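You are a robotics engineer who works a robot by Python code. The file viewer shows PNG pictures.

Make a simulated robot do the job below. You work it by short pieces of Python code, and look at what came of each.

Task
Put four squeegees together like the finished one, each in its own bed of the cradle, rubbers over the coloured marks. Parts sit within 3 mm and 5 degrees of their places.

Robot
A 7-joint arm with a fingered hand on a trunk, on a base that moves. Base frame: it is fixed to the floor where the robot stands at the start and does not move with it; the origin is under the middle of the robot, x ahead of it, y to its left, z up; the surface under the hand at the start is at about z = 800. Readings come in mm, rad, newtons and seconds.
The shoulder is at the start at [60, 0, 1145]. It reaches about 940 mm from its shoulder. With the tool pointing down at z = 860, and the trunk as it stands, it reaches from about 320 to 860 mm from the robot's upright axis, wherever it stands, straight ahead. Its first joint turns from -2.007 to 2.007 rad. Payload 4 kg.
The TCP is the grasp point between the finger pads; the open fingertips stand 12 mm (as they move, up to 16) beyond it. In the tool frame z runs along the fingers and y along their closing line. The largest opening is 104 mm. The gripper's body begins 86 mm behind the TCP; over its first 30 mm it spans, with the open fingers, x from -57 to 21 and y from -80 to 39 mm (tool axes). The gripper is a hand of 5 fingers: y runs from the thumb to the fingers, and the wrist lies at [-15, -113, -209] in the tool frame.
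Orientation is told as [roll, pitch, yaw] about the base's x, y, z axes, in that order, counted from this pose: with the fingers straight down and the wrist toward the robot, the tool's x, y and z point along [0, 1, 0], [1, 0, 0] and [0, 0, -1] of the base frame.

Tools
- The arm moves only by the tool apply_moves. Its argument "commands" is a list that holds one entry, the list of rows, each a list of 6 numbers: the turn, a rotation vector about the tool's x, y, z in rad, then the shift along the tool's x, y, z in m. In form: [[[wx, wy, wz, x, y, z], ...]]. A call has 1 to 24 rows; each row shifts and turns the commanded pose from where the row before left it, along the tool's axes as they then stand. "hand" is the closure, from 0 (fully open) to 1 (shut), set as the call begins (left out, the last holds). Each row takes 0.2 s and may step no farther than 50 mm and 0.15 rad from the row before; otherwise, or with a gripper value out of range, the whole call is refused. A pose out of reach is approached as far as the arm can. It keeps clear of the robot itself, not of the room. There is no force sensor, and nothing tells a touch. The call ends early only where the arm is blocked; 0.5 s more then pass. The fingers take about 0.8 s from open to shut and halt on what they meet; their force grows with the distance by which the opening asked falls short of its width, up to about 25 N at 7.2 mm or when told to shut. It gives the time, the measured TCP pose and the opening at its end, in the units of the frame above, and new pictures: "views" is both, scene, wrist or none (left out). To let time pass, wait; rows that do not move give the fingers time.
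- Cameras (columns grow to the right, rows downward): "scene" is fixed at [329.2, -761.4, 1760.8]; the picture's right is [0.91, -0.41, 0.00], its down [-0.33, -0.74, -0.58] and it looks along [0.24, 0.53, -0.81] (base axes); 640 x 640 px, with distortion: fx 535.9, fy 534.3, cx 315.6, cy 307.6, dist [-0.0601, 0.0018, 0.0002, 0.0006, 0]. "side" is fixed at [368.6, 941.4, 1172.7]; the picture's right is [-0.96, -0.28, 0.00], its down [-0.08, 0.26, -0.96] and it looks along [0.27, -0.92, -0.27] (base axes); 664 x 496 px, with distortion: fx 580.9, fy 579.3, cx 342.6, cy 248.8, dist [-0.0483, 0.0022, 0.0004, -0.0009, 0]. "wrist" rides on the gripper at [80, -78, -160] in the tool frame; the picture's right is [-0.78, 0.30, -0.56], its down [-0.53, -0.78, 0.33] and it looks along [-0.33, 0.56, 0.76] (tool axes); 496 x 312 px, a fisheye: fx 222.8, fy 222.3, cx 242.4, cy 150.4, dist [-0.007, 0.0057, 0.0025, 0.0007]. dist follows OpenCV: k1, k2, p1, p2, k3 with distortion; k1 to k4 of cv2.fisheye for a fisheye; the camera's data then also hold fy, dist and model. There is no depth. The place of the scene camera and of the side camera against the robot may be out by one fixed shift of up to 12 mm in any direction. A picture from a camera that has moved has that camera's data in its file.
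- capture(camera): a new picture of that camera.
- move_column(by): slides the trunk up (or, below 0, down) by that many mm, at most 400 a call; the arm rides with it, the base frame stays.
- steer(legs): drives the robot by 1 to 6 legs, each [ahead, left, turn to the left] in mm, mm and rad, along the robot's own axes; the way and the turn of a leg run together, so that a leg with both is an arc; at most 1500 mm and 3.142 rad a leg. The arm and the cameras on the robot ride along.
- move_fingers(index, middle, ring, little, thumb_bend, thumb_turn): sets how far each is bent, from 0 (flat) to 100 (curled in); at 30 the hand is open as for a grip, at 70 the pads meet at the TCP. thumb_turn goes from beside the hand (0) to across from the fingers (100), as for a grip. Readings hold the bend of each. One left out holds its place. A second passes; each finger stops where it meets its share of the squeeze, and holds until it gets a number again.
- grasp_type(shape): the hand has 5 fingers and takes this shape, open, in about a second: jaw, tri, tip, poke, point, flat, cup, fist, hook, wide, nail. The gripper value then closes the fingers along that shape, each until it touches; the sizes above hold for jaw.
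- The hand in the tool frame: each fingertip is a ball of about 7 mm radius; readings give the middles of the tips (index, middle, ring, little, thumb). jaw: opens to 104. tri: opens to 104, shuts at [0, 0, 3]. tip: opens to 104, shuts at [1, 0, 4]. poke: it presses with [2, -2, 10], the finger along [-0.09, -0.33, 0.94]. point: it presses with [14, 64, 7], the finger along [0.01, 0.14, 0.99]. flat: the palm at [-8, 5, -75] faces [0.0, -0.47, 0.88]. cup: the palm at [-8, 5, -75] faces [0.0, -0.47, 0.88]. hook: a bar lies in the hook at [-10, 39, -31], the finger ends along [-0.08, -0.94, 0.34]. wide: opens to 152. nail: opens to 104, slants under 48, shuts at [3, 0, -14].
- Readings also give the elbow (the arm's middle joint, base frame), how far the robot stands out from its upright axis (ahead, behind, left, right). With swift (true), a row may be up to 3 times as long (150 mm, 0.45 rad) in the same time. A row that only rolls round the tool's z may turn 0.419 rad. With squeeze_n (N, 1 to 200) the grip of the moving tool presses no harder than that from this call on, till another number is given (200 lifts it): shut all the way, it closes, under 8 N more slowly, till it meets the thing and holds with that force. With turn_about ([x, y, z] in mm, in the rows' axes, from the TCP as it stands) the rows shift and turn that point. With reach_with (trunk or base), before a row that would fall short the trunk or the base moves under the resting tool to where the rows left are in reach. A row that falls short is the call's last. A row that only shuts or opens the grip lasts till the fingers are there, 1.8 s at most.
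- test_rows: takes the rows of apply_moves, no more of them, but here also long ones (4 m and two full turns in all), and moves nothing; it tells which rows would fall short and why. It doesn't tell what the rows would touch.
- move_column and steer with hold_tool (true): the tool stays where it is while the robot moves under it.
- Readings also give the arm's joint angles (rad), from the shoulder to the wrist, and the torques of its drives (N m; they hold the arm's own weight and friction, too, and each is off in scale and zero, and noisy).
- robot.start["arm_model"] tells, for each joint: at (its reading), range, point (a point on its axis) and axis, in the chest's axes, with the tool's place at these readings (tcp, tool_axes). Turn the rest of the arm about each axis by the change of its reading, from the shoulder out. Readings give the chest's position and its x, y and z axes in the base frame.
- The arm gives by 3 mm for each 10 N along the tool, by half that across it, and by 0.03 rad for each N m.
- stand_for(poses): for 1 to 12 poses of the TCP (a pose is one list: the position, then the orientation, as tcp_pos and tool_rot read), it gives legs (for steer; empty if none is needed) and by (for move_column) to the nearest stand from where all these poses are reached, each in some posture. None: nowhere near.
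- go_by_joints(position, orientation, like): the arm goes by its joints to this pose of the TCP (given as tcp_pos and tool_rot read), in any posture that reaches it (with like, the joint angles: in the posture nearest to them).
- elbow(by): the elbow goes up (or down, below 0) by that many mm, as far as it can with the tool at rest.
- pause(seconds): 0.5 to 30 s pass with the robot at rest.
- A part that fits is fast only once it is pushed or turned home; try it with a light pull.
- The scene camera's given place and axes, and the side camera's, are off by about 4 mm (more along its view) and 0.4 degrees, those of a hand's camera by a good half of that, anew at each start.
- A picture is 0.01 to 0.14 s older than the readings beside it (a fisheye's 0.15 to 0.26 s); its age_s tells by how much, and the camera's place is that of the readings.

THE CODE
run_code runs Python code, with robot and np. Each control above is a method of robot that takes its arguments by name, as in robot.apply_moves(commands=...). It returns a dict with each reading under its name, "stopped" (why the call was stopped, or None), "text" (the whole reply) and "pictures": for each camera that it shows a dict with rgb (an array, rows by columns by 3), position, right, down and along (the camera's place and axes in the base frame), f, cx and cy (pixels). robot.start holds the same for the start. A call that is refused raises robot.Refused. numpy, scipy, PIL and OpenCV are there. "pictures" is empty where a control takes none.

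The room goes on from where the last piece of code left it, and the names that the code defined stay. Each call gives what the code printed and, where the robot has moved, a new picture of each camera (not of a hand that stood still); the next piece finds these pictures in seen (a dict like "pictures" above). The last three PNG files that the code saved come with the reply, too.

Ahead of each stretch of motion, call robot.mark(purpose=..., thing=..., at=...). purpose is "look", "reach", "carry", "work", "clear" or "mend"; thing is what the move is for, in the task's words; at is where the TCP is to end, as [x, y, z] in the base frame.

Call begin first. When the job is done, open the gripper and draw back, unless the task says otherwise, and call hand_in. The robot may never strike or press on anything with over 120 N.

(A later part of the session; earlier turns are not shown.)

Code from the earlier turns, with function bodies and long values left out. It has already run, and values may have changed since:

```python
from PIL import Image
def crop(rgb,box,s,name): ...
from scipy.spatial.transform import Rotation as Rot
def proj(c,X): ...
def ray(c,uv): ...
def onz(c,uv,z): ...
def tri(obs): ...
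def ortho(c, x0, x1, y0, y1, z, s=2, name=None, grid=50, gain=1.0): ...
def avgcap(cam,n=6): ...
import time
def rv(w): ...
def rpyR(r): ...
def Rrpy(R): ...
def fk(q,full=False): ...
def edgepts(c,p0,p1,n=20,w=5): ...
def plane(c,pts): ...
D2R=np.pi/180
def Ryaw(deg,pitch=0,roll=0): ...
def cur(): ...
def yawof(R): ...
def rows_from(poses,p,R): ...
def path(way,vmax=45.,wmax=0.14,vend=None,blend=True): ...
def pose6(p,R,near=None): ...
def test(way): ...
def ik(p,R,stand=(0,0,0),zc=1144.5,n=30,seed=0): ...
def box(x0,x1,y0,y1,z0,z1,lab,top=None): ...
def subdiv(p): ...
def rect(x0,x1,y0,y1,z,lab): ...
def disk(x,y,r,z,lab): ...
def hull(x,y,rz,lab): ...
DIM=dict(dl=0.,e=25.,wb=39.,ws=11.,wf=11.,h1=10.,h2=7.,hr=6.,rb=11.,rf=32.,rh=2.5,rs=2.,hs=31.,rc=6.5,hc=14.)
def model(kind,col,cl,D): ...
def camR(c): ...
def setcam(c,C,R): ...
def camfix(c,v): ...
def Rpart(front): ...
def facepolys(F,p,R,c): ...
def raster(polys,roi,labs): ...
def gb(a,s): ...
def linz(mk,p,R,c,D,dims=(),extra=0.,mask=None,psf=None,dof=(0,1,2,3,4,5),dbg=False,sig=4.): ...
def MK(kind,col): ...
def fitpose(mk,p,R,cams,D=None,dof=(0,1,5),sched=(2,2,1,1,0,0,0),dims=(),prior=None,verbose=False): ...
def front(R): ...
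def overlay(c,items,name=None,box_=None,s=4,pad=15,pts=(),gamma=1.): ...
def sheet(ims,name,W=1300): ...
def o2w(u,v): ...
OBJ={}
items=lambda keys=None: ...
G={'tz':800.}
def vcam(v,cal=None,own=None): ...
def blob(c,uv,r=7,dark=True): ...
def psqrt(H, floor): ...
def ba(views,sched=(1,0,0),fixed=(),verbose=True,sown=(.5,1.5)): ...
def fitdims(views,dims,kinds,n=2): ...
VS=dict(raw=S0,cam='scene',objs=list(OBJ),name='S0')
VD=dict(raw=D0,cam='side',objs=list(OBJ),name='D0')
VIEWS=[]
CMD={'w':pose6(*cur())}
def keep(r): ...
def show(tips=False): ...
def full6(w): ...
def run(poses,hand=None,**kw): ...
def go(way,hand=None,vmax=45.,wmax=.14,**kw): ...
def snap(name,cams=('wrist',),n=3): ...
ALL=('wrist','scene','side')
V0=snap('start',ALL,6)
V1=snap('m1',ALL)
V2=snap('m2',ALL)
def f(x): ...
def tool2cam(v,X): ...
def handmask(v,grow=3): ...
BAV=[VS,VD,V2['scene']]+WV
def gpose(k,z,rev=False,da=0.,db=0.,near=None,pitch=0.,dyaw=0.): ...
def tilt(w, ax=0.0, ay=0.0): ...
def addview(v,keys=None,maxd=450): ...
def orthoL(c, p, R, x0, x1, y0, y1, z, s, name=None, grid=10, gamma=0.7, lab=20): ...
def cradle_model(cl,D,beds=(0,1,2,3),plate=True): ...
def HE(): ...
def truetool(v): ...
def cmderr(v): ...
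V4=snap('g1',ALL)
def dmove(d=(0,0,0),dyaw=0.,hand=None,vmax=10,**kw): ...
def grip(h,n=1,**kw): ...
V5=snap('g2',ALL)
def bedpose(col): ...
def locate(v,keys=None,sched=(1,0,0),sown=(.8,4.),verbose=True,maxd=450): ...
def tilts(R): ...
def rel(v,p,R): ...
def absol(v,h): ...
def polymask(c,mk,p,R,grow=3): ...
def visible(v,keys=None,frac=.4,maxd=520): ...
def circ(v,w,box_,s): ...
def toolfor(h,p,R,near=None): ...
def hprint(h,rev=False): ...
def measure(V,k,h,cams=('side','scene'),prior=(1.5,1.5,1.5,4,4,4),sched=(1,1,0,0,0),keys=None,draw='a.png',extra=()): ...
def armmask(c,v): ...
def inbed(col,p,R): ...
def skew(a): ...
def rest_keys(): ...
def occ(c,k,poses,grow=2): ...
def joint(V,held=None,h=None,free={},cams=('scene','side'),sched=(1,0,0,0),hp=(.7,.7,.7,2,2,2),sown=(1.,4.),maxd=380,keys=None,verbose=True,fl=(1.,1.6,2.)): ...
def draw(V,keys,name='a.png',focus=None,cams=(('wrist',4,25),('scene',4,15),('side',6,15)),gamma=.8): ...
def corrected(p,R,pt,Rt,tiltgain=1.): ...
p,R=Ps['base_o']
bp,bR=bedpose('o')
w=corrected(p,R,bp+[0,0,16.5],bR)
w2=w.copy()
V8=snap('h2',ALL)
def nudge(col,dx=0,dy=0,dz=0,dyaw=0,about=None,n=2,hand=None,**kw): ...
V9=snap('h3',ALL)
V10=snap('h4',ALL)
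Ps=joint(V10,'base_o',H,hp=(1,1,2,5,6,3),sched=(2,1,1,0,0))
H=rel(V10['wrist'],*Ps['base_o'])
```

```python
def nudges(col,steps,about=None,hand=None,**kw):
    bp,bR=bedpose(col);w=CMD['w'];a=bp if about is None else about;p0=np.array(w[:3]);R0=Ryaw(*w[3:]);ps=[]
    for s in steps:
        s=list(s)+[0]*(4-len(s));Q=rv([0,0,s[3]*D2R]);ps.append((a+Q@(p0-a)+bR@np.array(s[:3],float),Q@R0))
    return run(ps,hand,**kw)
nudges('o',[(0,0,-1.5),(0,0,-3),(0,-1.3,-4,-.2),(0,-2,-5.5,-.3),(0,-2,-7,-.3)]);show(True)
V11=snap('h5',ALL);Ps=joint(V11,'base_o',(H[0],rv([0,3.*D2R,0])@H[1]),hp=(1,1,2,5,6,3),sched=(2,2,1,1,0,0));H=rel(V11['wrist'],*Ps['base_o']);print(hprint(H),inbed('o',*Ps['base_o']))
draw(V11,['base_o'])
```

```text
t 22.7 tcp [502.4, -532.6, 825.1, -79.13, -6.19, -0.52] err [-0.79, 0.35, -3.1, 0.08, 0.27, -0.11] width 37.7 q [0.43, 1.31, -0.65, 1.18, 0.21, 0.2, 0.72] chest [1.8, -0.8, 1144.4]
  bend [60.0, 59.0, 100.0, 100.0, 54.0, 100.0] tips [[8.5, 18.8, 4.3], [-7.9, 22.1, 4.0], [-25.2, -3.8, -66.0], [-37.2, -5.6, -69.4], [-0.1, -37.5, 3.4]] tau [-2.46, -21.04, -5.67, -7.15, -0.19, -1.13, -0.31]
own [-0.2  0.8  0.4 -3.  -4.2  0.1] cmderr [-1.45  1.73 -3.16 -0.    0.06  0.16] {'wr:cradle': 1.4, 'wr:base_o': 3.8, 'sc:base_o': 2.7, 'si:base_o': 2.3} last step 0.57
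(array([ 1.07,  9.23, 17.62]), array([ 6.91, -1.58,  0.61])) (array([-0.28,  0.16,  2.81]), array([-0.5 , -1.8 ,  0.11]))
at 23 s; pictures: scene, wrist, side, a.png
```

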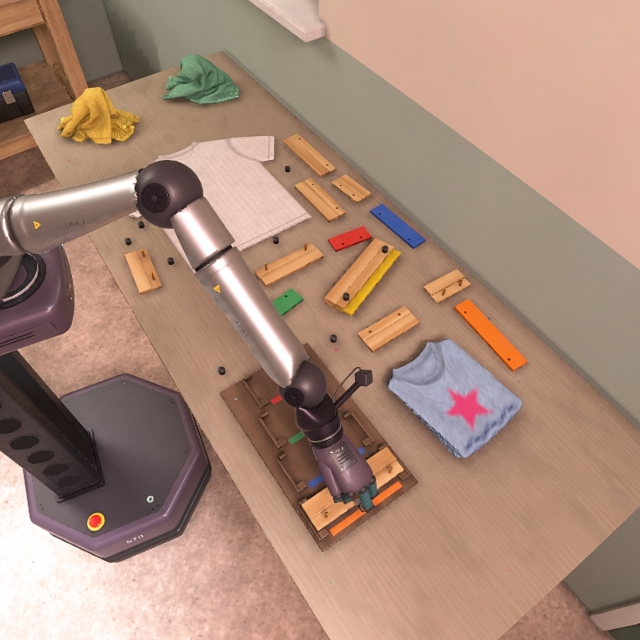

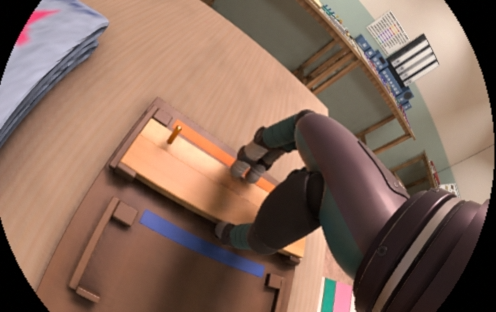

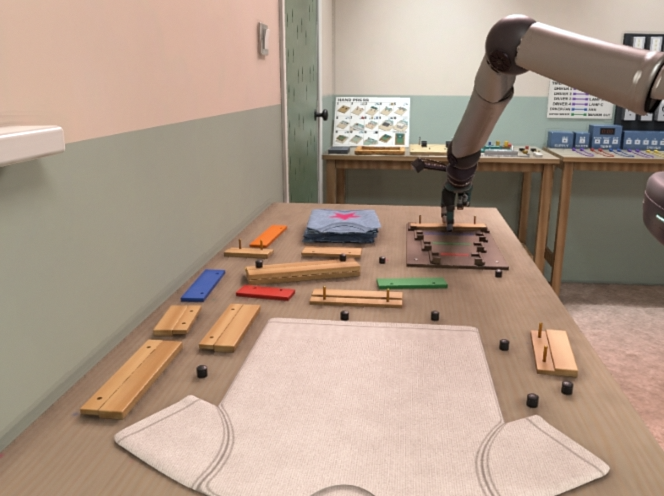

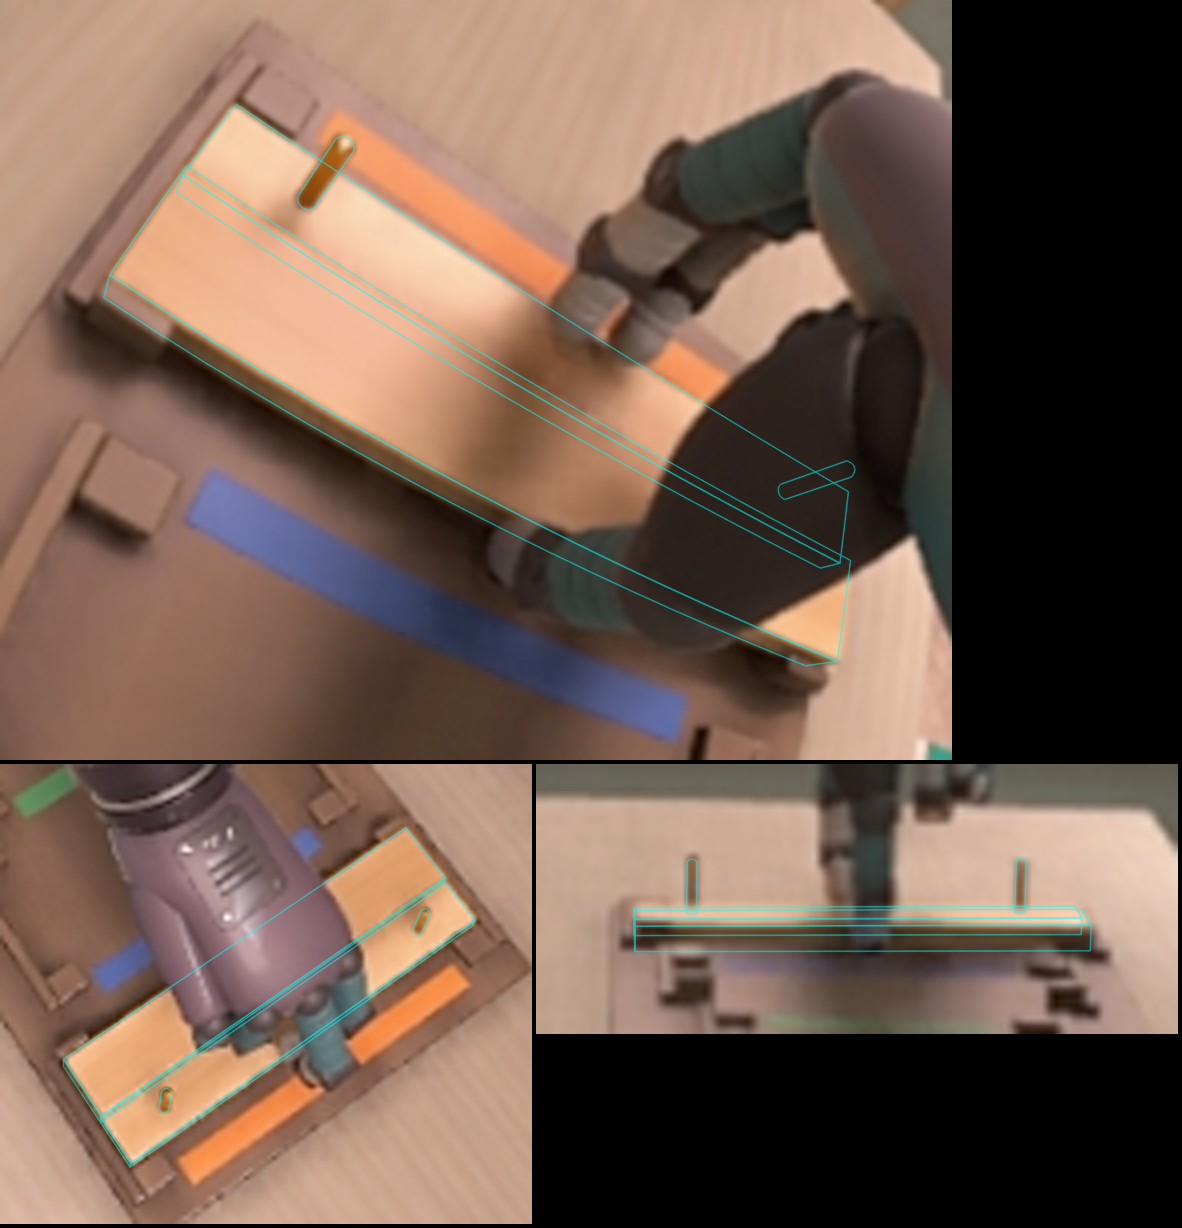

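```python
nudges('o',[(0,0,-1.5),(0,0,-2.6)]);grip(.3);show(True)
robot.mark(purpose='clear',thing='base half of the orange squeegee',at=[505,-520,880])
w=CMD['w'];go([[w[0],w[1],w[2]+32]+w[3:],[w[0]+12,w[1]+45,885,w[3]+10,-3,0]],vmax=30);show(True)
o=OBJ['base_o'];o['held']=False;o['p'],o['R']=bedpose('o');o['dz']=DIM['pt']
VA=snap('a1',ALL);FLAT=[1.,1.,.05,.05,.05,1.]
Ps=joint(VA,free={'base_o':[1,1,1,1,1,1]});print(inbed('o',*Ps['base_o']));draw(VA,['base_o'])
robot.mark(purpose='reach',thing='base half of the blue squeegee',at=[602,2,812])
g=gpose('base_b',45,near=10,pitch=1);print(g)
print(test([[590,-200,900,20],[g[0],g[1]-10,870,95],g]))
```

```text
t 26.7 tcp [502.2, -533.0, 824.3, -78.95, -5.79, -0.4] err [-0.99, -0.05, -1.3, 0.25, 0.67, 0.01] width 79.1 q [0.44, 1.31, -0.64, 1.18, 0.21, 0.21, 0.72] chest [1.6, -0.4, 1144.4]
  bend [41.0, 42.0, 95.0, 96.0, 38.0, 99.0] tips [[9.0, 43.8, 3.9], [-8.8, 42.8, 4.3], [-24.8, -7.1, -55.5], [-36.5, -8.3, -62.2], [0.0, -48.2, 3.3]] tau [-0.6, -18.73, -5.32, -5.78, -0.27, -0.67, -0.36]
t 28.4 tcp [514.3, -487.3, 881.1, -69.04, -2.86, 0.23] err [-0.89, 0.65, -3.9, 0.16, 0.14, 0.23] width 75.0 q [0.48, 1.06, -0.46, 1.34, 0.12, 0.18, 0.5] chest [1.6, -0.7, 1144.4]
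  bend [41.0, 42.0, 95.0, 96.0, 41.0, 99.0] tips [[9.0, 43.8, 3.9], [-8.8, 42.8, 4.3], [-24.8, -7.1, -55.5], [-36.5, -8.3, -62.2], [1.0, -45.6, 2.8]] tau [-0.71, -20.42, -4.43, -7.6, -0.26, -0.92, -0.33]
own [  0.4   1.6  -1.1 -10.   -6.2  -4.2] cmderr [-1.84  1.5  -5.87 -0.26 -0.39  0.28] {'wr:base_o': 0.9, 'wr:cradle': 1.2, 'sc:base_o': 2.1, 'si:base_o': 3.6} last step 0.47
(array([-0.72,  1.03,  0.1 ]), array([0.46, 0.11, 0.11]))
[np.float64(603.2636244522253), np.float64(6.5418560116119), np.float64(844.1327517065024), np.float64(100.09264101620477), np.float64(1.0000000000000013), np.float64(-6.3611093629270335e-15)]
every row is in reach
fingertips at the last pose, as now bent (base frame): [[589.0, 48.0, 840.0], [607.0, 50.0, 840.0], [631.0, 4.0, 900.0], [643.0, 6.0, 907.0], [612.0, -39.0, 843.0]]
at 28 s; pictures: scene, wrist, side, a.png
```

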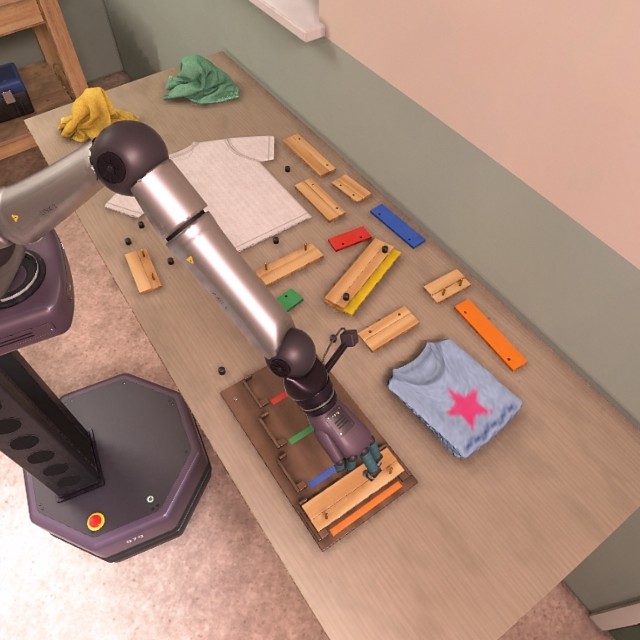

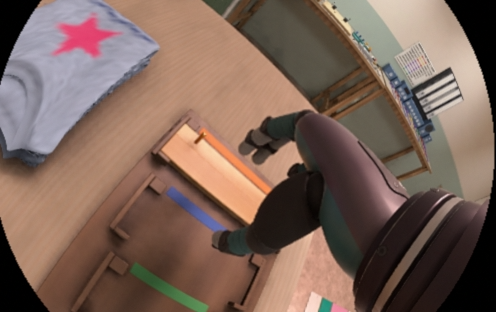

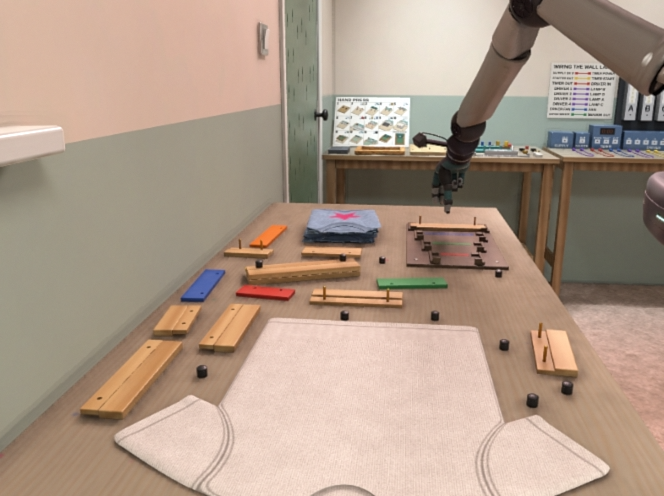

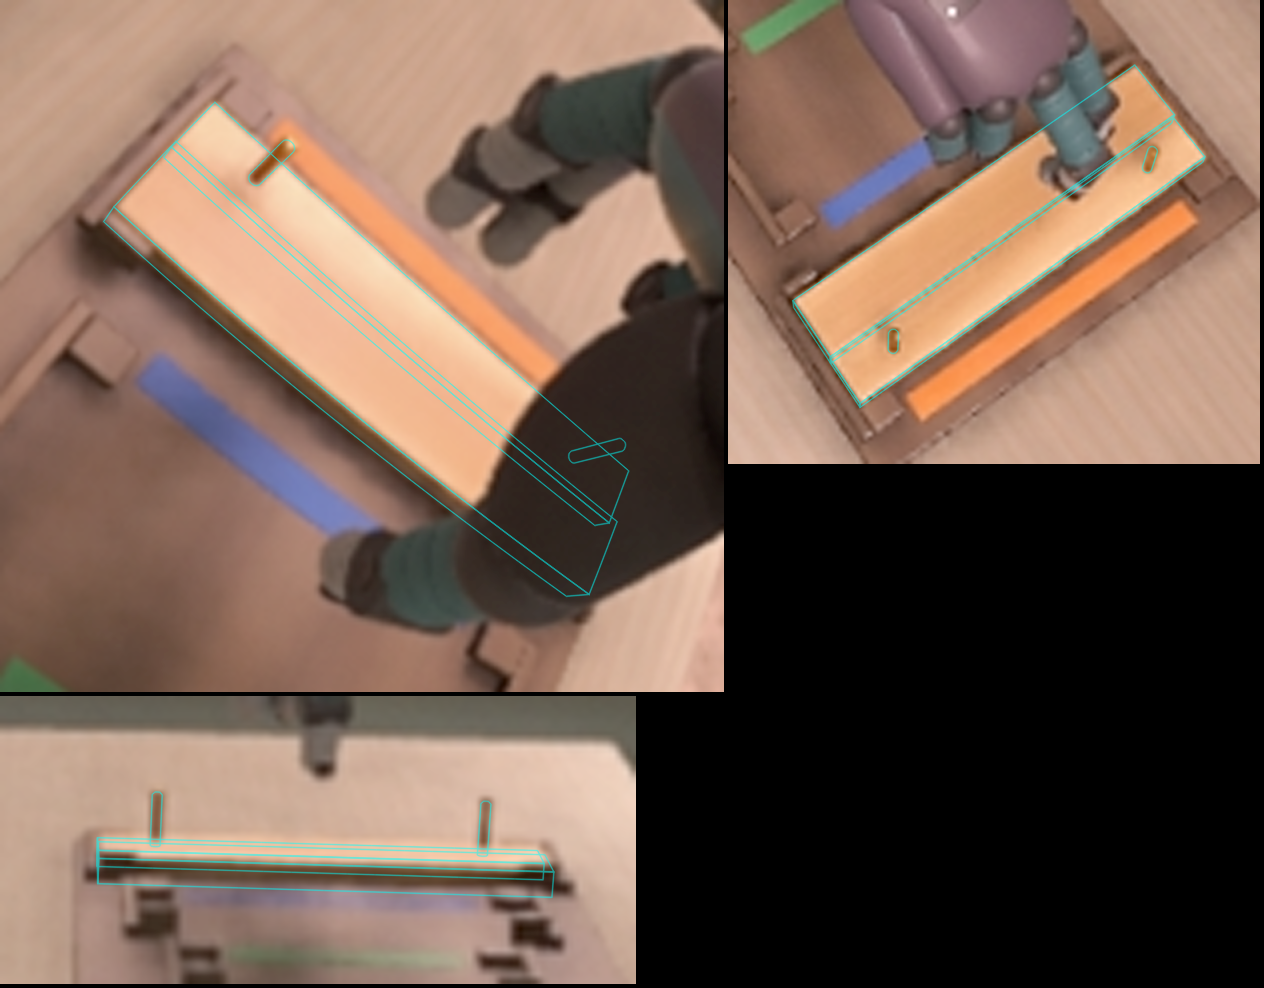

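```python
o['p'],o['R']=Ps['base_o'];o['p'][2]=G['tz']+DIM['pt'];o['R']=Rpart(front(o['R']))
g=gpose('base_b',33,near=10,pitch=1)
go([[590,-200,905,20],[g[0],g[1]-8,880,97],g],hand=.33);show(True)
VB=snap('b1',ALL)
Ps=joint(VB,free={'base_b':[2,2,.05,.05,.05,2]});print(Ps['base_b'][0]-OBJ['base_b']['p']);draw(VB,['base_b'])
```

```text
t 33.4 tcp [602.9, 6.8, 830.8, 100.15, 0.8, -0.0] err [-0.36, 0.26, -1.33, 0.06, -0.2, 0.0] width 70.8 q [0.69, 1.52, 1.16, 1.12, -0.66, 1.17, -1.62] chest [1.7, 0.1, 1142.8]
  bend [43.0, 43.0, 95.0, 96.0, 43.0, 99.0] tips [[9.3, 40.1, 4.6], [-9.2, 41.9, 3.5], [-24.8, -7.1, -55.5], [-35.9, -7.6, -62.3], [-0.2, -42.6, 3.1]] tau [-1.52, -19.63, 5.69, -2.76, 0.56, -0.16, -0.27]
own [ -1.6  -0.7   5.1   4.2   4.3 -10.9] cmderr [-1.8  -1.33  3.44 -0.52 -0.44  0.2 ] {'wr:rub_r': 1.7, 'wr:rub_g': 3.0, 'wr:base_b': 1.1, 'wr:cap_3': 2.8, 'sc:base_b': 2.1, 'si:base_b': 2.1} last step 0.17
[ 0.0828918  -0.0335644  -0.01085402]
at 33 s; pictures: scene, wrist, side, a.png
```

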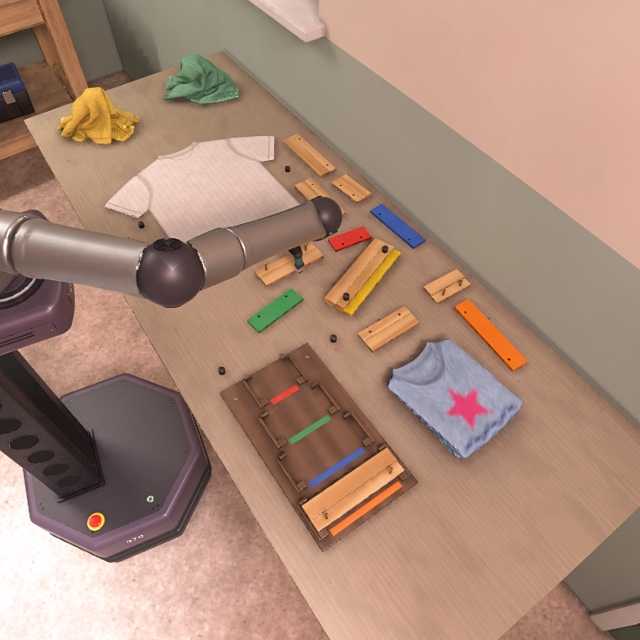

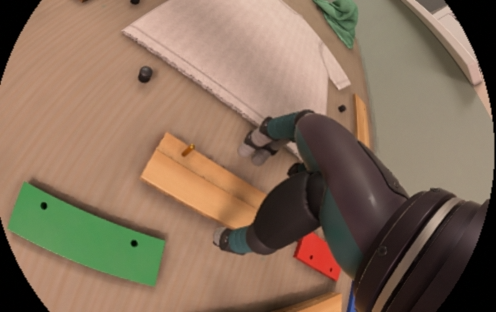

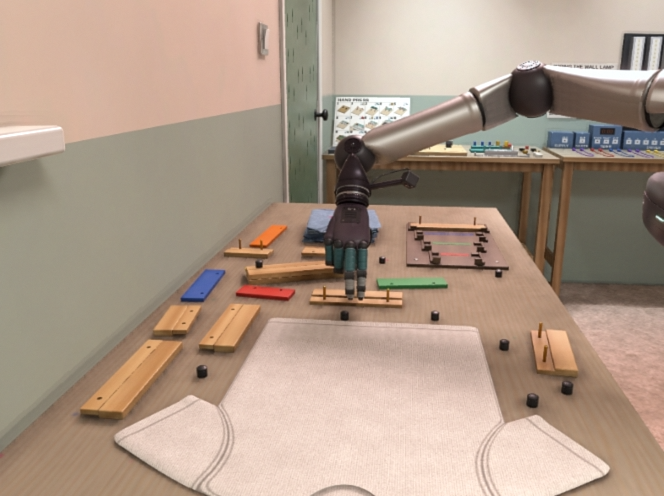

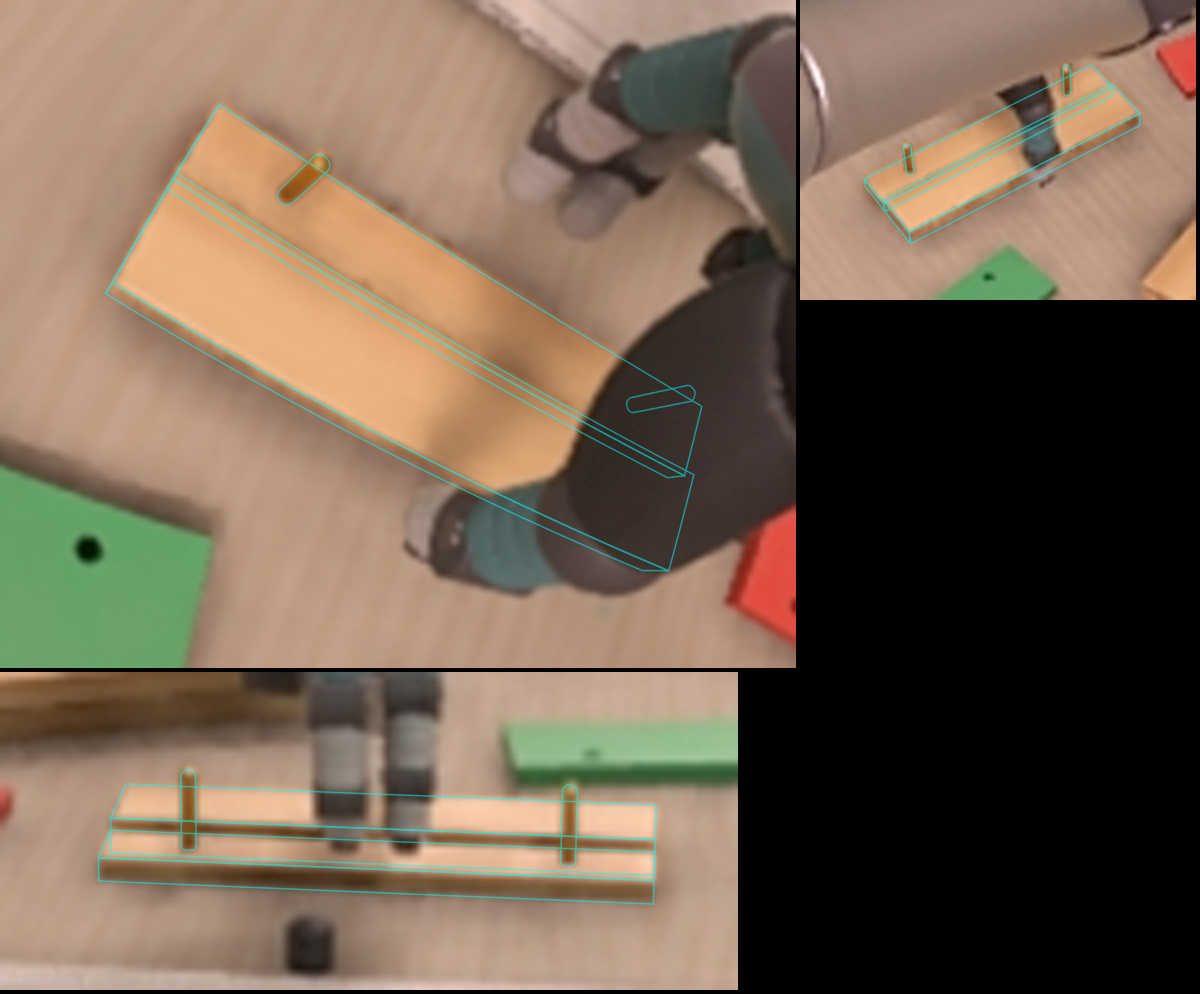

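```python
for k in ('base_o','base_b'): pass
vb=VB['wrist'];va=VA['wrist']
va['mask']=handmask(va);vb['mask']=handmask(vb)
va['objs']=['cradle','base_o'];vb['objs']=visible(vb,rest_keys(),maxd=400)
BAV+=[va,vb];VA['scene']['objs']=['base_o'];VA['scene']['mask']=armmask(vcam(VA['scene']),va);BAV.append(VA['scene'])
for v in (V4['wrist'],V5['wrist']):
    v['objs']=['cradle','cap_7','rub_g'];BAV.append(v)
t=time.time();ba(BAV,sched=(0,0),sown=(1.8,5.))
fitdims(BAV,('dl','e','wb','ws','wf','h1','h2','hr','rb','rf','rh','rs','hs','rc','hc'),('top','rub','base','cap'),n=1);print(time.time()-t)
HT,HR=HE()
for v in BAV:
    if v['cam']=='wrist': print(v['name'],v['own'].round(1),cmderr(v).round(1),(truetool(v)[0][2]-G['tz']).round(1))
def tipbox(v,w,pad=14):
    t,R=truetool(w);u=proj(vcam(v),t+w['tips'][[0,1,4]]@R.T);return tuple(int(x) for x in np.r_[u.min(0)-pad,u.max(0)+pad])
sheet([circ(V['side'],V['wrist'],tipbox(V['side'],V['wrist'],p),s) for V,p,s in ((V0,18,7),(V1,14,9),(VB,12,11),(VA,10,12),(V2,10,9))],'a.png',W=1500)
sheet([circ(V['wrist'],V['wrist'],(200,120,290,275),5) for V in (V0,VB,VA)],'b.png',W=1500)
```

```text
scene [-2.870e+00  2.210e+00 -1.031e+01  1.530e+00 -1.050e+00 -1.000e-02] [1.6 1.6 1.8 0.5 1.2 1.5]
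side [ 6.76 -4.09  7.03 -5.58  4.91 -1.18] [1.9 2.2 1.  0.3 1.8 0.6]
wrist [-0.65  0.51  0.51 -0.25 -1.05  0.18] [1.3 1.  1.7 1.8 1.7 2. ]
tz 800.36 2.23 cost 186.3 n 80
bad: [('D0', 'top_o', 5.6), ('m3wr', 'cap_7', 5.9), ('a1wr', 'base_o', 5.2), ('g1wr', 'cap_7', 5.9), ('g2wr', 'cap_7', 5.0)]
{'dl': (-0.65, 0.04), 'e': (25.0, 0.02), 'wb': (40.64, 0.03), 'ws': (11.55, 0.03), 'wf': (10.85, 0.03), 'h1': (10.99, 0.03), 'h2': (7.09, 0.03), 'hr': (7.71, 0.03), 'rb': (10.01, 0.03), 'rf': (30.58, 0.04), 'rh': (2.73, 0.02), 'rs': (2.13, 0.02), 'hs': (30.05, 0.11), 'rc': (6.69, 0.02), 'hc': (12.62, 0.06)}
41.3655846118927
startwr [ 0.5 -0.3 -1.4 -1.   3.6  1.3] [-1.  -0.6 -1.9  0.   0.2  0. ] 281.9
m1wr [-0.4  0.5 -0.9  7.1  2.1 -3.6] [-0.8 -1.3 -1.8 -0.2  0.5  0. ] 172.9
m2wr [ 0.3  0.4  0.8  5.7 -4.7 12.9] [ 0.2 -0.1 -0.   0.8  0.6 -0.2] 54.6
m3wr [-0.4 -0.1  1.1  4.8 -1.3 -1.4] [-0.6 -1.7 -0.5  0.1  0.3 -0.3] 24.5
h1wr [  0.5  -1.7  -0.9 -15.1  -3.6   2.6] [-0.4 -0.4 -3.5  0.2 -0.6  0. ] 38.6
a1wr [  0.7   1.3  -1.  -10.4  -2.8  -2. ] [-1.2  1.  -5.7 -0.1 -0.4  0.1] 78.9
b1wr [-0.5 -0.4  5.7 -1.3  2.  -7.4] [-1.1 -0.9  4.  -0.3 -0.1  0.1] 35.8
g1wr [ 1.3  1.2 -2.1 -2.1 -3.8 -0.7] [-0.3 -1.4 -0.2 -0.3  0.1  0.2] 10.7
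g2wr [-1.5 -0.1 -1.7 -0.3 -2.3 -1.2] [-1.1 -1.5 -2.3 -0.2  0.1 -0.1] 10.2
at 33 s; pictures: a.png, b.png
```

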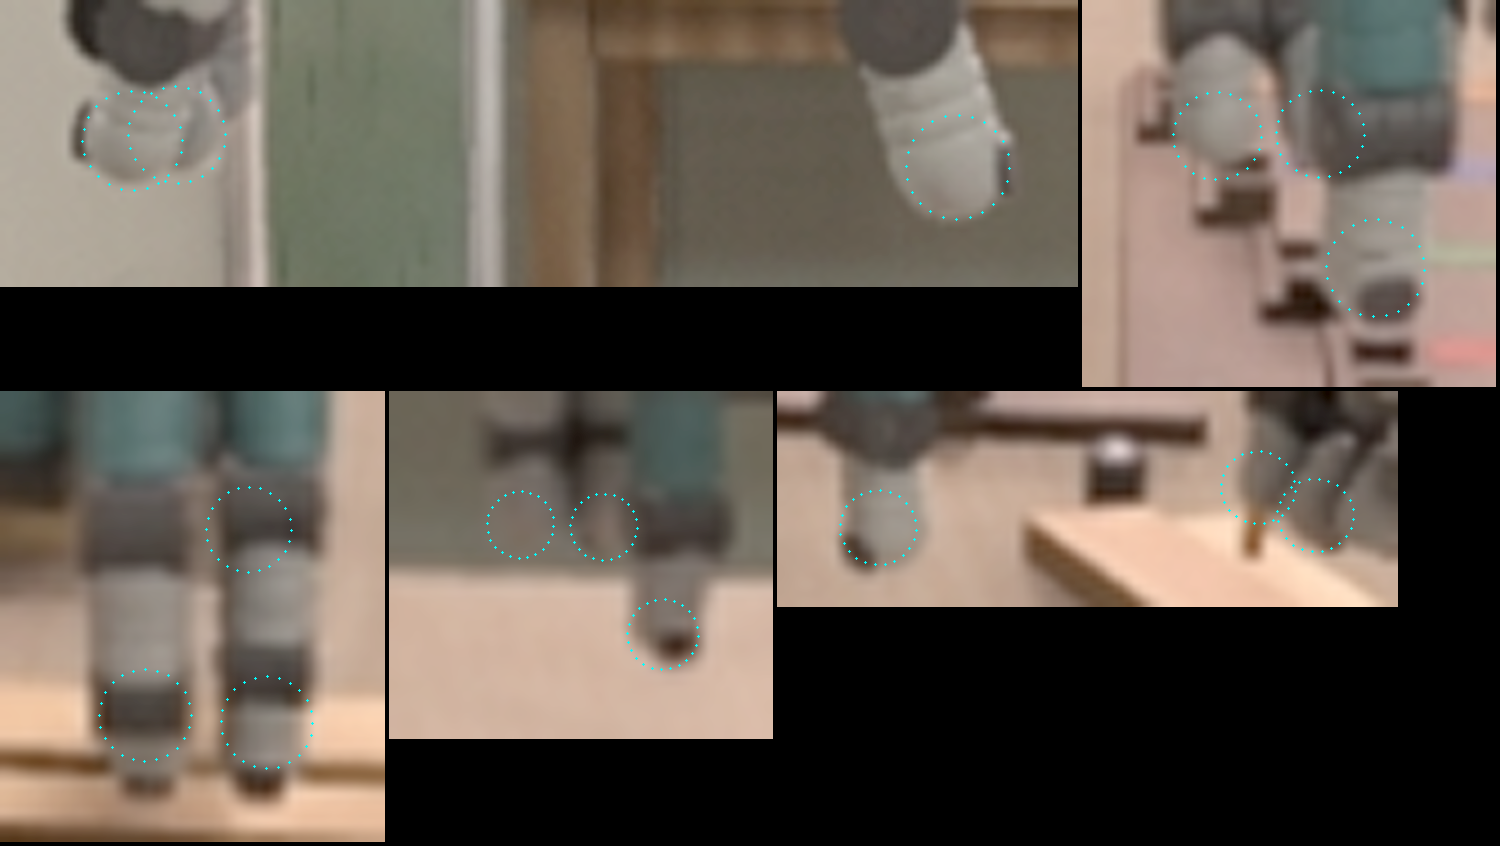

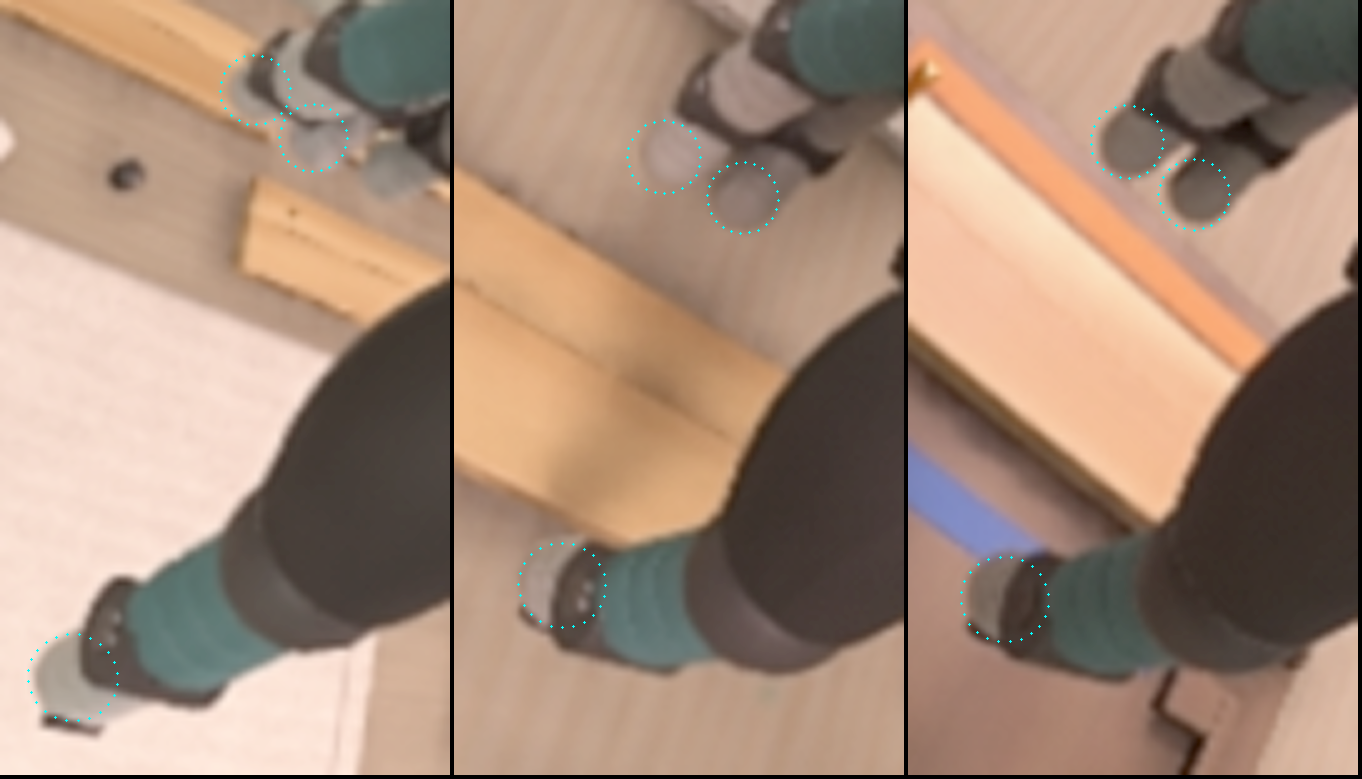

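```python
c=robot.capture(camera='wrist');print(c['text']);c=c['pictures']['wrist'];print(c['age_s'],VB['wrist']['raw']['age_s'],c['position'],VB['wrist']['raw']['position'])
VB2=snap('b2',ALL)
Ps=joint(VB2,free={'base_b':[2,2,.05,.05,.05,2]},sown=(2,5))
print(np.abs(VB2['wrist']['raw']['rgb'].astype(float)-VB['wrist']['raw']['rgb']).mean())
import glob,json
fs=sorted(glob.glob('pics/*wrist.json'))[-9:]
prev=None
for f in fs:
    j=json.load(open(f));im=np.array(Image.open(f[:-4]+'png')).astype(float)[...,:3]
    print(f,j.get('age_s'),j.get('position'),None if prev is None else np.abs(gb((im-prev).astype(np.float32),1.5)).mean().round(2));prev=im
```

```text
taken
0.232 0.232 [537.2 -81.9 990.8] [537.2 -81.9 990.8]
own [-0.6 -0.5  5.6  0.2  0.7 -7.8] cmderr [-1.21 -0.95  3.98 -0.33 -0.2   0.03] {'wr:rub_r': 1.8, 'wr:rub_g': 2.5, 'wr:base_b': 1.3, 'wr:cap_3': 3.4, 'sc:base_b': 2.3, 'si:base_b': 1.3} last step 0.09
7.091193220981528
pics/119_wrist.json 0.219 [557.7, -380.6, 1035.8] None
pics/121_wrist.json 0.232 [537.2, -81.9, 990.8] 35.3
pics/122_wrist.json 0.232 [537.2, -81.9, 990.8] 1.89
pics/123_wrist.json 0.232 [537.2, -81.9, 990.8] 5.69
pics/126_wrist.json 0.232 [537.2, -81.9, 990.8] 2.73
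pics/127_wrist.json 0.232 [537.2, -81.9, 990.8] 1.99
pics/128_wrist.json 0.232 [537.2, -81.9, 990.8] 2.08
pics/129_wrist.json 0.232 [537.2, -81.9, 990.8] 17.48
pics/130_wrist.json 0.232 [537.2, -81.9, 990.8] 12.13
at 33 s; pictures: none, as the robot has not moved
```

```python
def look(name,cams=ALL,wait=.5):
    if wait: keep(robot.pause(seconds=wait))
    V=snap(name,cams)
    return V if len(cams)>1 else {cams[0]:V}
VB=look('b3');show(True)
Ps=joint(VB,free={'base_b':[2,2,.05,.05,.05,2]},sown=(2,5))
sheet([circ(V['side'],V['wrist'],tipbox(V['side'],V['wrist'],p),s) for V,p,s in ((VB,12,11),)]+[circ(VB['scene'],VB['wrist'],tipbox(VB['scene'],VB['wrist'],12),11)],'a.png',W=1500)
print((truetool(VB['wrist'])[0][2]-G['tz']).round(1))
```

```text
t 33.9 tcp [602.7, 7.0, 830.9, 100.04, 0.8, 0.0] err [-0.56, 0.46, -1.23, -0.05, -0.2, 0.0] width 70.8 q [0.69, 1.52, 1.16, 1.13, -0.66, 1.17, -1.62] chest [1.6, 0.1, 1142.8]
  bend [43.0, 43.0, 95.0, 96.0, 43.0, 99.0] tips [[9.3, 40.1, 4.6], [-9.2, 41.9, 3.5], [-24.8, -7.1, -55.5], [-35.9, -7.6, -62.3], [-0.2, -42.6, 3.1]] tau [-0.9, -20.06, 5.83, -3.03, 0.62, -0.13, -0.32]
own [-0.9  0.5 -0.7 -3.9  1.1 -1.1] cmderr [-1.56  0.3  -2.38 -0.    0.04  0.07] {'wr:rub_r': 2.4, 'wr:rub_g': 2.4, 'wr:base_b': 1.4, 'wr:cap_3': 3.2, 'sc:base_b': 2.1, 'si:base_b': 1.4} last step 0.01
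29.4
at 34 s; pictures: scene, wrist, side, a.png
```

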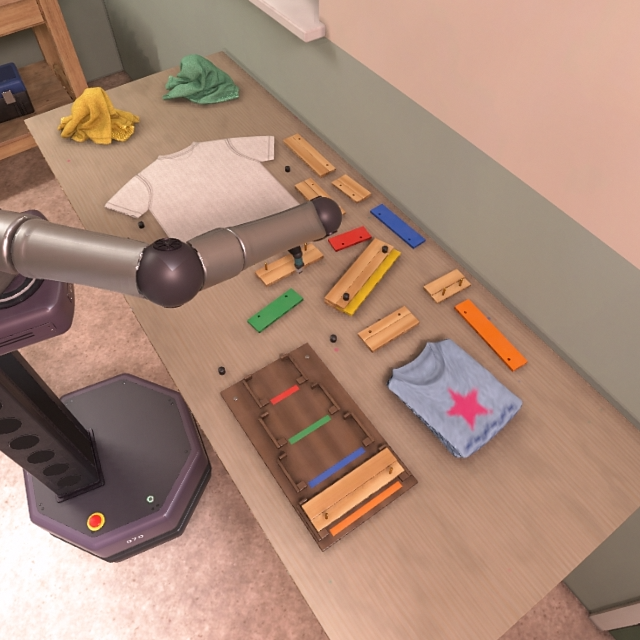

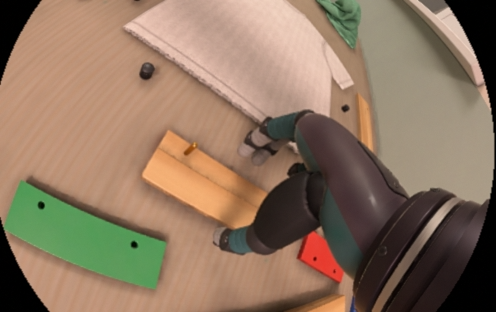

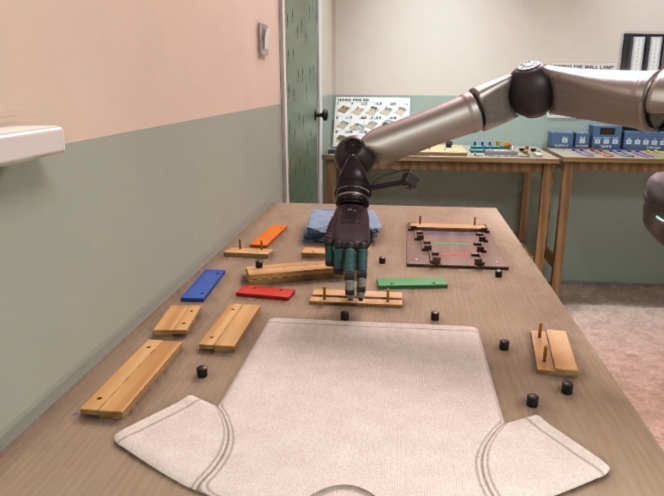

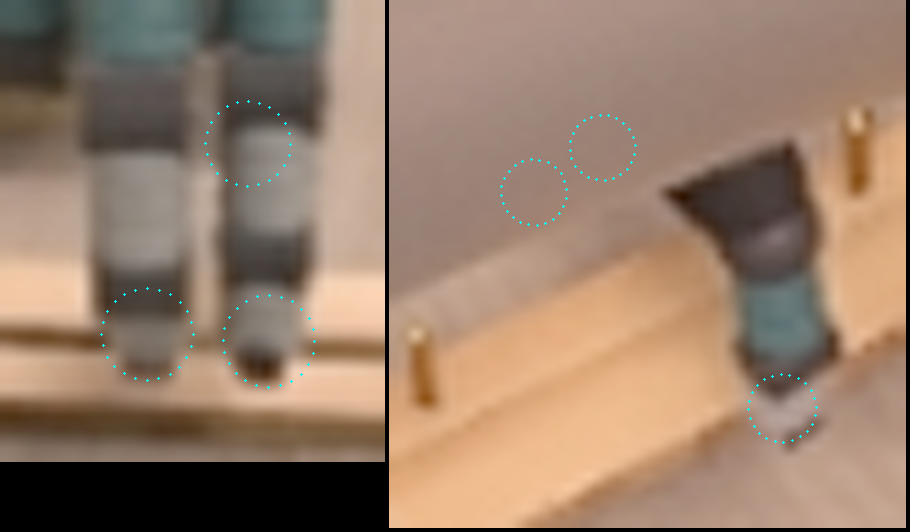

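```python
def relmove(V,target,keepz=False):
    e=cmderr(V['wrist']);w=np.array(full6(target))-e;return w
def retire(k):
    n=k+'_old%d'%len(OBJ);OBJ[n]=dict(OBJ[k],old=True)
    for u in VIEWS+[VS,VD]: u['objs']=[n if j==k else j for j in u['objs']]
    OBJ[k]['held']=True
def tipsz(V):
    t,R=truetool(V['wrist']);return ((t+V['wrist']['tips'][[0,1,4]]@R.T)[:,2]-G['tz']).round(1)
OBJ['base_b']['p'],OBJ['base_b']['R']=Ps['base_b']
RESTED=[VB['wrist']]
w=relmove(VB,gpose('base_b',11.2,pitch=2.));print(w)
go([w],vmax=10);show(True)
grip(1,squeeze_n=8);show(True)
VG=look('bg');Ps=joint(VG,free={'base_b':[4,4,.5,1,1,3]},sched=(2,1,0,0));H=rel(VG['wrist'],*Ps['base_b']);print(hprint(H),tipsz(VG),tilts(Ps['base_b'][1]),Ps['base_b'][0]-OBJ['base_b']['p']);show(True)
draw(VG,['base_b'])
```

```text
[ 6.05298342e+02  6.13935282e+00  8.13931366e+02  9.99758655e+01
  1.96322782e+00 -7.16141675e-02]
t 34.9 tcp [605.5, 8.7, 813.3, 100.04, 1.38, -0.11] err [0.2, 2.56, -0.63, 0.06, -0.59, -0.04] width 70.2 q [0.68, 1.56, 1.16, 1.1, -0.7, 1.16, -1.62] chest [2.3, -0.2, 1145.6]
  bend [43.0, 43.0, 95.0, 96.0, 43.0, 99.0] tips [[9.3, 40.1, 4.6], [-9.2, 41.9, 3.5], [-24.8, -7.1, -55.5], [-35.9, -7.6, -62.3], [-0.2, -42.6, 3.1]] tau [-1.19, -18.74, 5.53, -3.22, 0.37, -0.23, -0.35]
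t 36.6 tcp [605.5, 9.0, 813.3, 100.04, 1.38, -0.06] err [0.2, 2.86, -0.63, 0.06, -0.59, 0.01] width 49.7 q [0.68, 1.56, 1.16, 1.1, -0.7, 1.16, -1.62] chest [2.2, 0.0, 1145.5]
  bend [52.0, 51.0, 95.0, 96.0, 49.0, 100.0] tips [[9.2, 30.9, 5.0], [-8.9, 32.6, 4.3], [-24.8, -7.1, -55.5], [-35.9, -7.6, -62.3], [0.3, -35.2, 3.2]] tau [-0.52, -19.42, 4.65, -3.25, 0.07, -0.07, -0.34]
own [ 0.9  1.  -0.8 -3.2 -0.5 -0.5] cmderr [-1.35  0.65 -2.03  0.03 -0.37  0.1 ] {'wr:rub_r': 1.4, 'wr:rub_g': 1.9, 'wr:base_b': 1.3, 'wr:cap_3': 2.0, 'sc:base_b': 1.6, 'si:base_b': 2.0} last step 0.45
(array([ 0.37, 13.94, 11.55]), array([-1.29,  0.06, -0.26])) [5.9 7.1 9.8] [-0.09 -0.3 ] [ 0.05338136 -0.97740713 -0.37622078]
t 37.1 tcp [605.5, 8.5, 812.9, 100.04, 1.38, -0.06] err [0.2, 2.36, -1.03, 0.06, -0.59, 0.01] width 46.8 q [0.68, 1.56, 1.16, 1.1, -0.7, 1.16, -1.62] chest [2.3, -0.2, 1145.5]
  bend [52.0, 53.0, 97.0, 98.0, 51.0, 100.0] tips [[8.5, 30.3, 4.8], [-8.4, 29.3, 3.6], [-24.6, -7.2, -59.0], [-35.6, -8.0, -64.8], [0.7, -32.8, 2.7]] tau [-0.98, -19.56, 5.29, -2.79, 0.26, -0.27, -0.32]
at 37 s; pictures: scene, wrist, side, a.png
```

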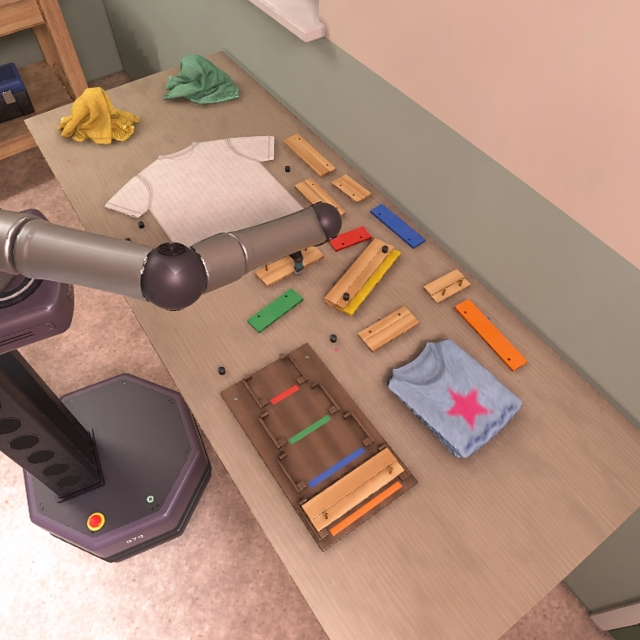

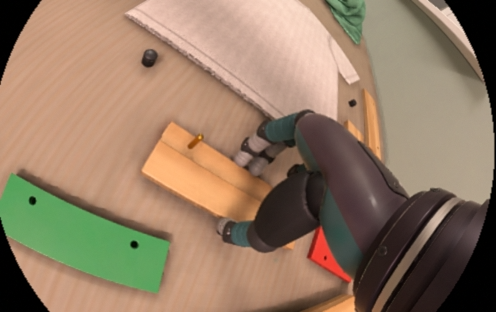

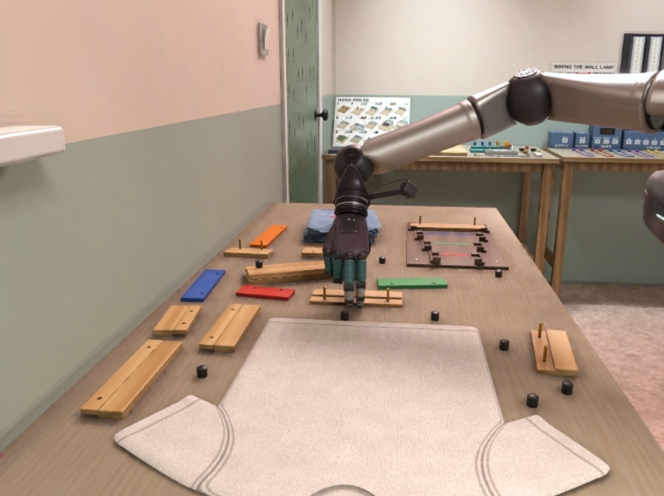

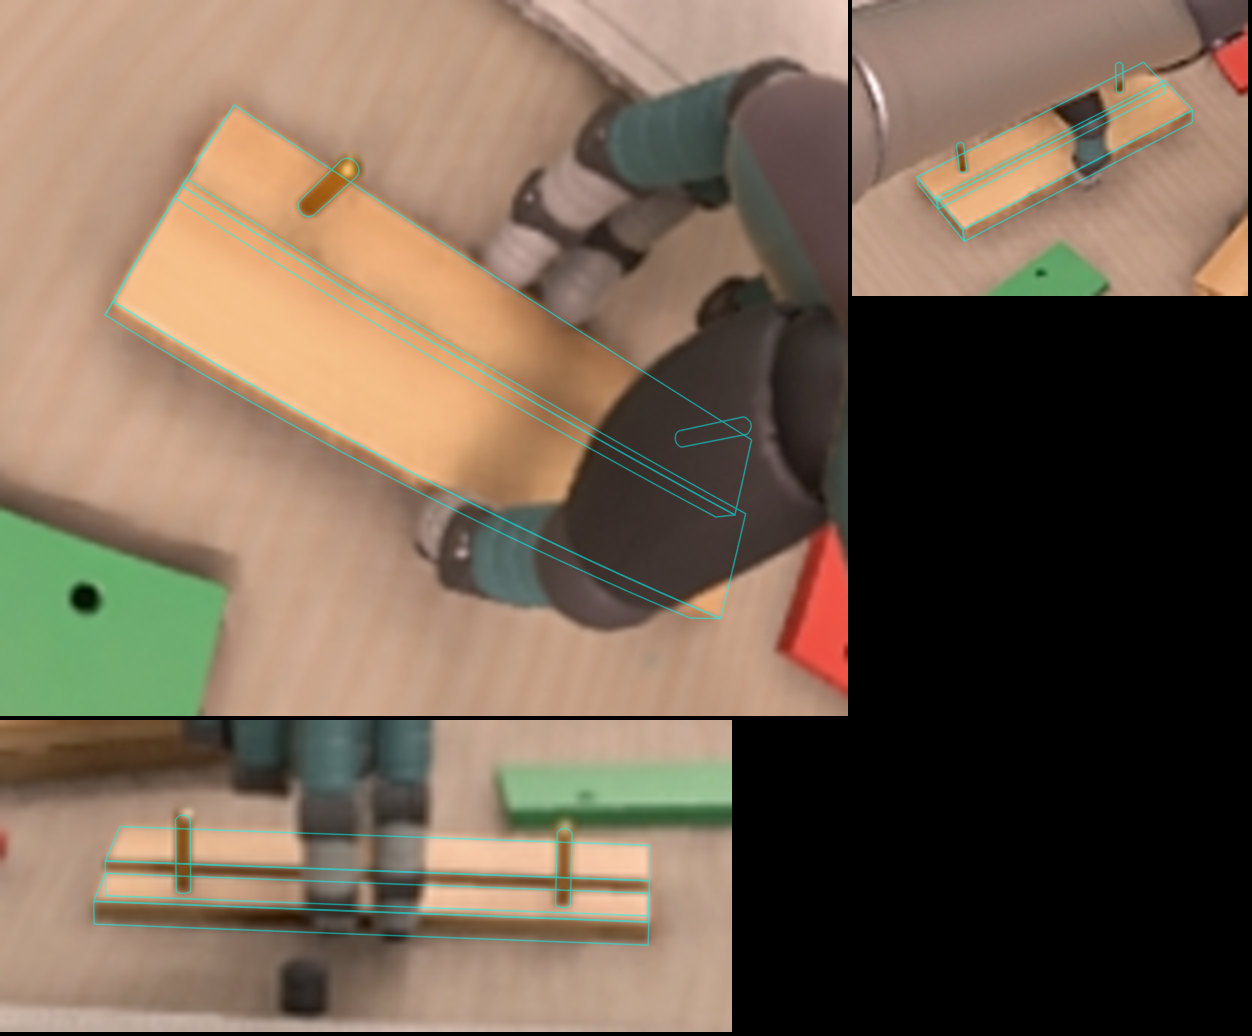

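```python
RESTED.append(VG['wrist']);VG['wrist']['objs']=[k for k in VG['wrist']['objs'] if k!='base_b']
retire('base_b');bp,bR=bedpose('b')
robot.mark(purpose='carry',thing='base half of the blue squeegee',at=[float(x) for x in bp+[0,0,12]])
ECR=np.array([-1,1,-3.5,0,0,0])
w=toolfor(H,bp+[0,0,21],bR,near=-80)-ECR;print(w)
a=list(CMD['w']);w1=w.copy();w1[2]+=28;w1[1]+=20
go([[a[0],a[1],845]+a[3:],[a[0]-8,a[1]-30,875,a[3]-12,a[4],0],w1,w]);
V=look('bh');show(True);Ps=joint(V,'base_b',H,hp=(1,1,2,5,3,3),sched=(2,1,0,0));H=rel(V['wrist'],*Ps['base_b']);print(hprint(H),inbed('b',*Ps['base_b']))
draw(V,['base_b'])
```

```text
[ 4.88232012e+02 -4.41597123e+02  8.43317286e+02 -8.02617266e+01
  1.28755654e+00 -6.08876019e-02]
t 43.9 tcp [487.8, -441.5, 839.3, -80.44, 1.55, -0.11] err [-0.43, 0.1, -4.02, -0.18, 0.26, -0.05] width 0.0 q [0.29, 1.15, -0.65, 1.44, 0.41, 0.25, 0.56] chest [2.5, -1.8, 1145.5]
  bend [70.0, 71.0, 97.0, 98.0, 70.0, 100.0] tips [[7.7, 3.3, 4.6], [-9.0, 1.9, 2.6], [-24.9, -7.2, -58.7], [-35.8, -7.1, -64.5], [0.2, -6.2, 2.6]] tau [-1.22, -19.47, -5.98, -6.1, -0.24, -0.94, -0.31]
own [ 0.5  1.  -1.8  2.4 -3.2  2. ] cmderr [-1.3   1.32 -5.65 -0.01  0.46  0.21] {'wr:base_o': 0.8, 'wr:cradle': 0.8, 'wr:base_b': 4.0, 'sc:base_b': 3.3, 'si:base_b': 3.3} last step 0.37
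(array([ 1.52, 15.06, 11.05]), array([-0.96, -0.6 ,  0.5 ])) (array([-0.95,  0.68, 19.21]), array([-0.79, -0.45, -0.76]))
at 44 s; pictures: scene, wrist, side, a.png
```

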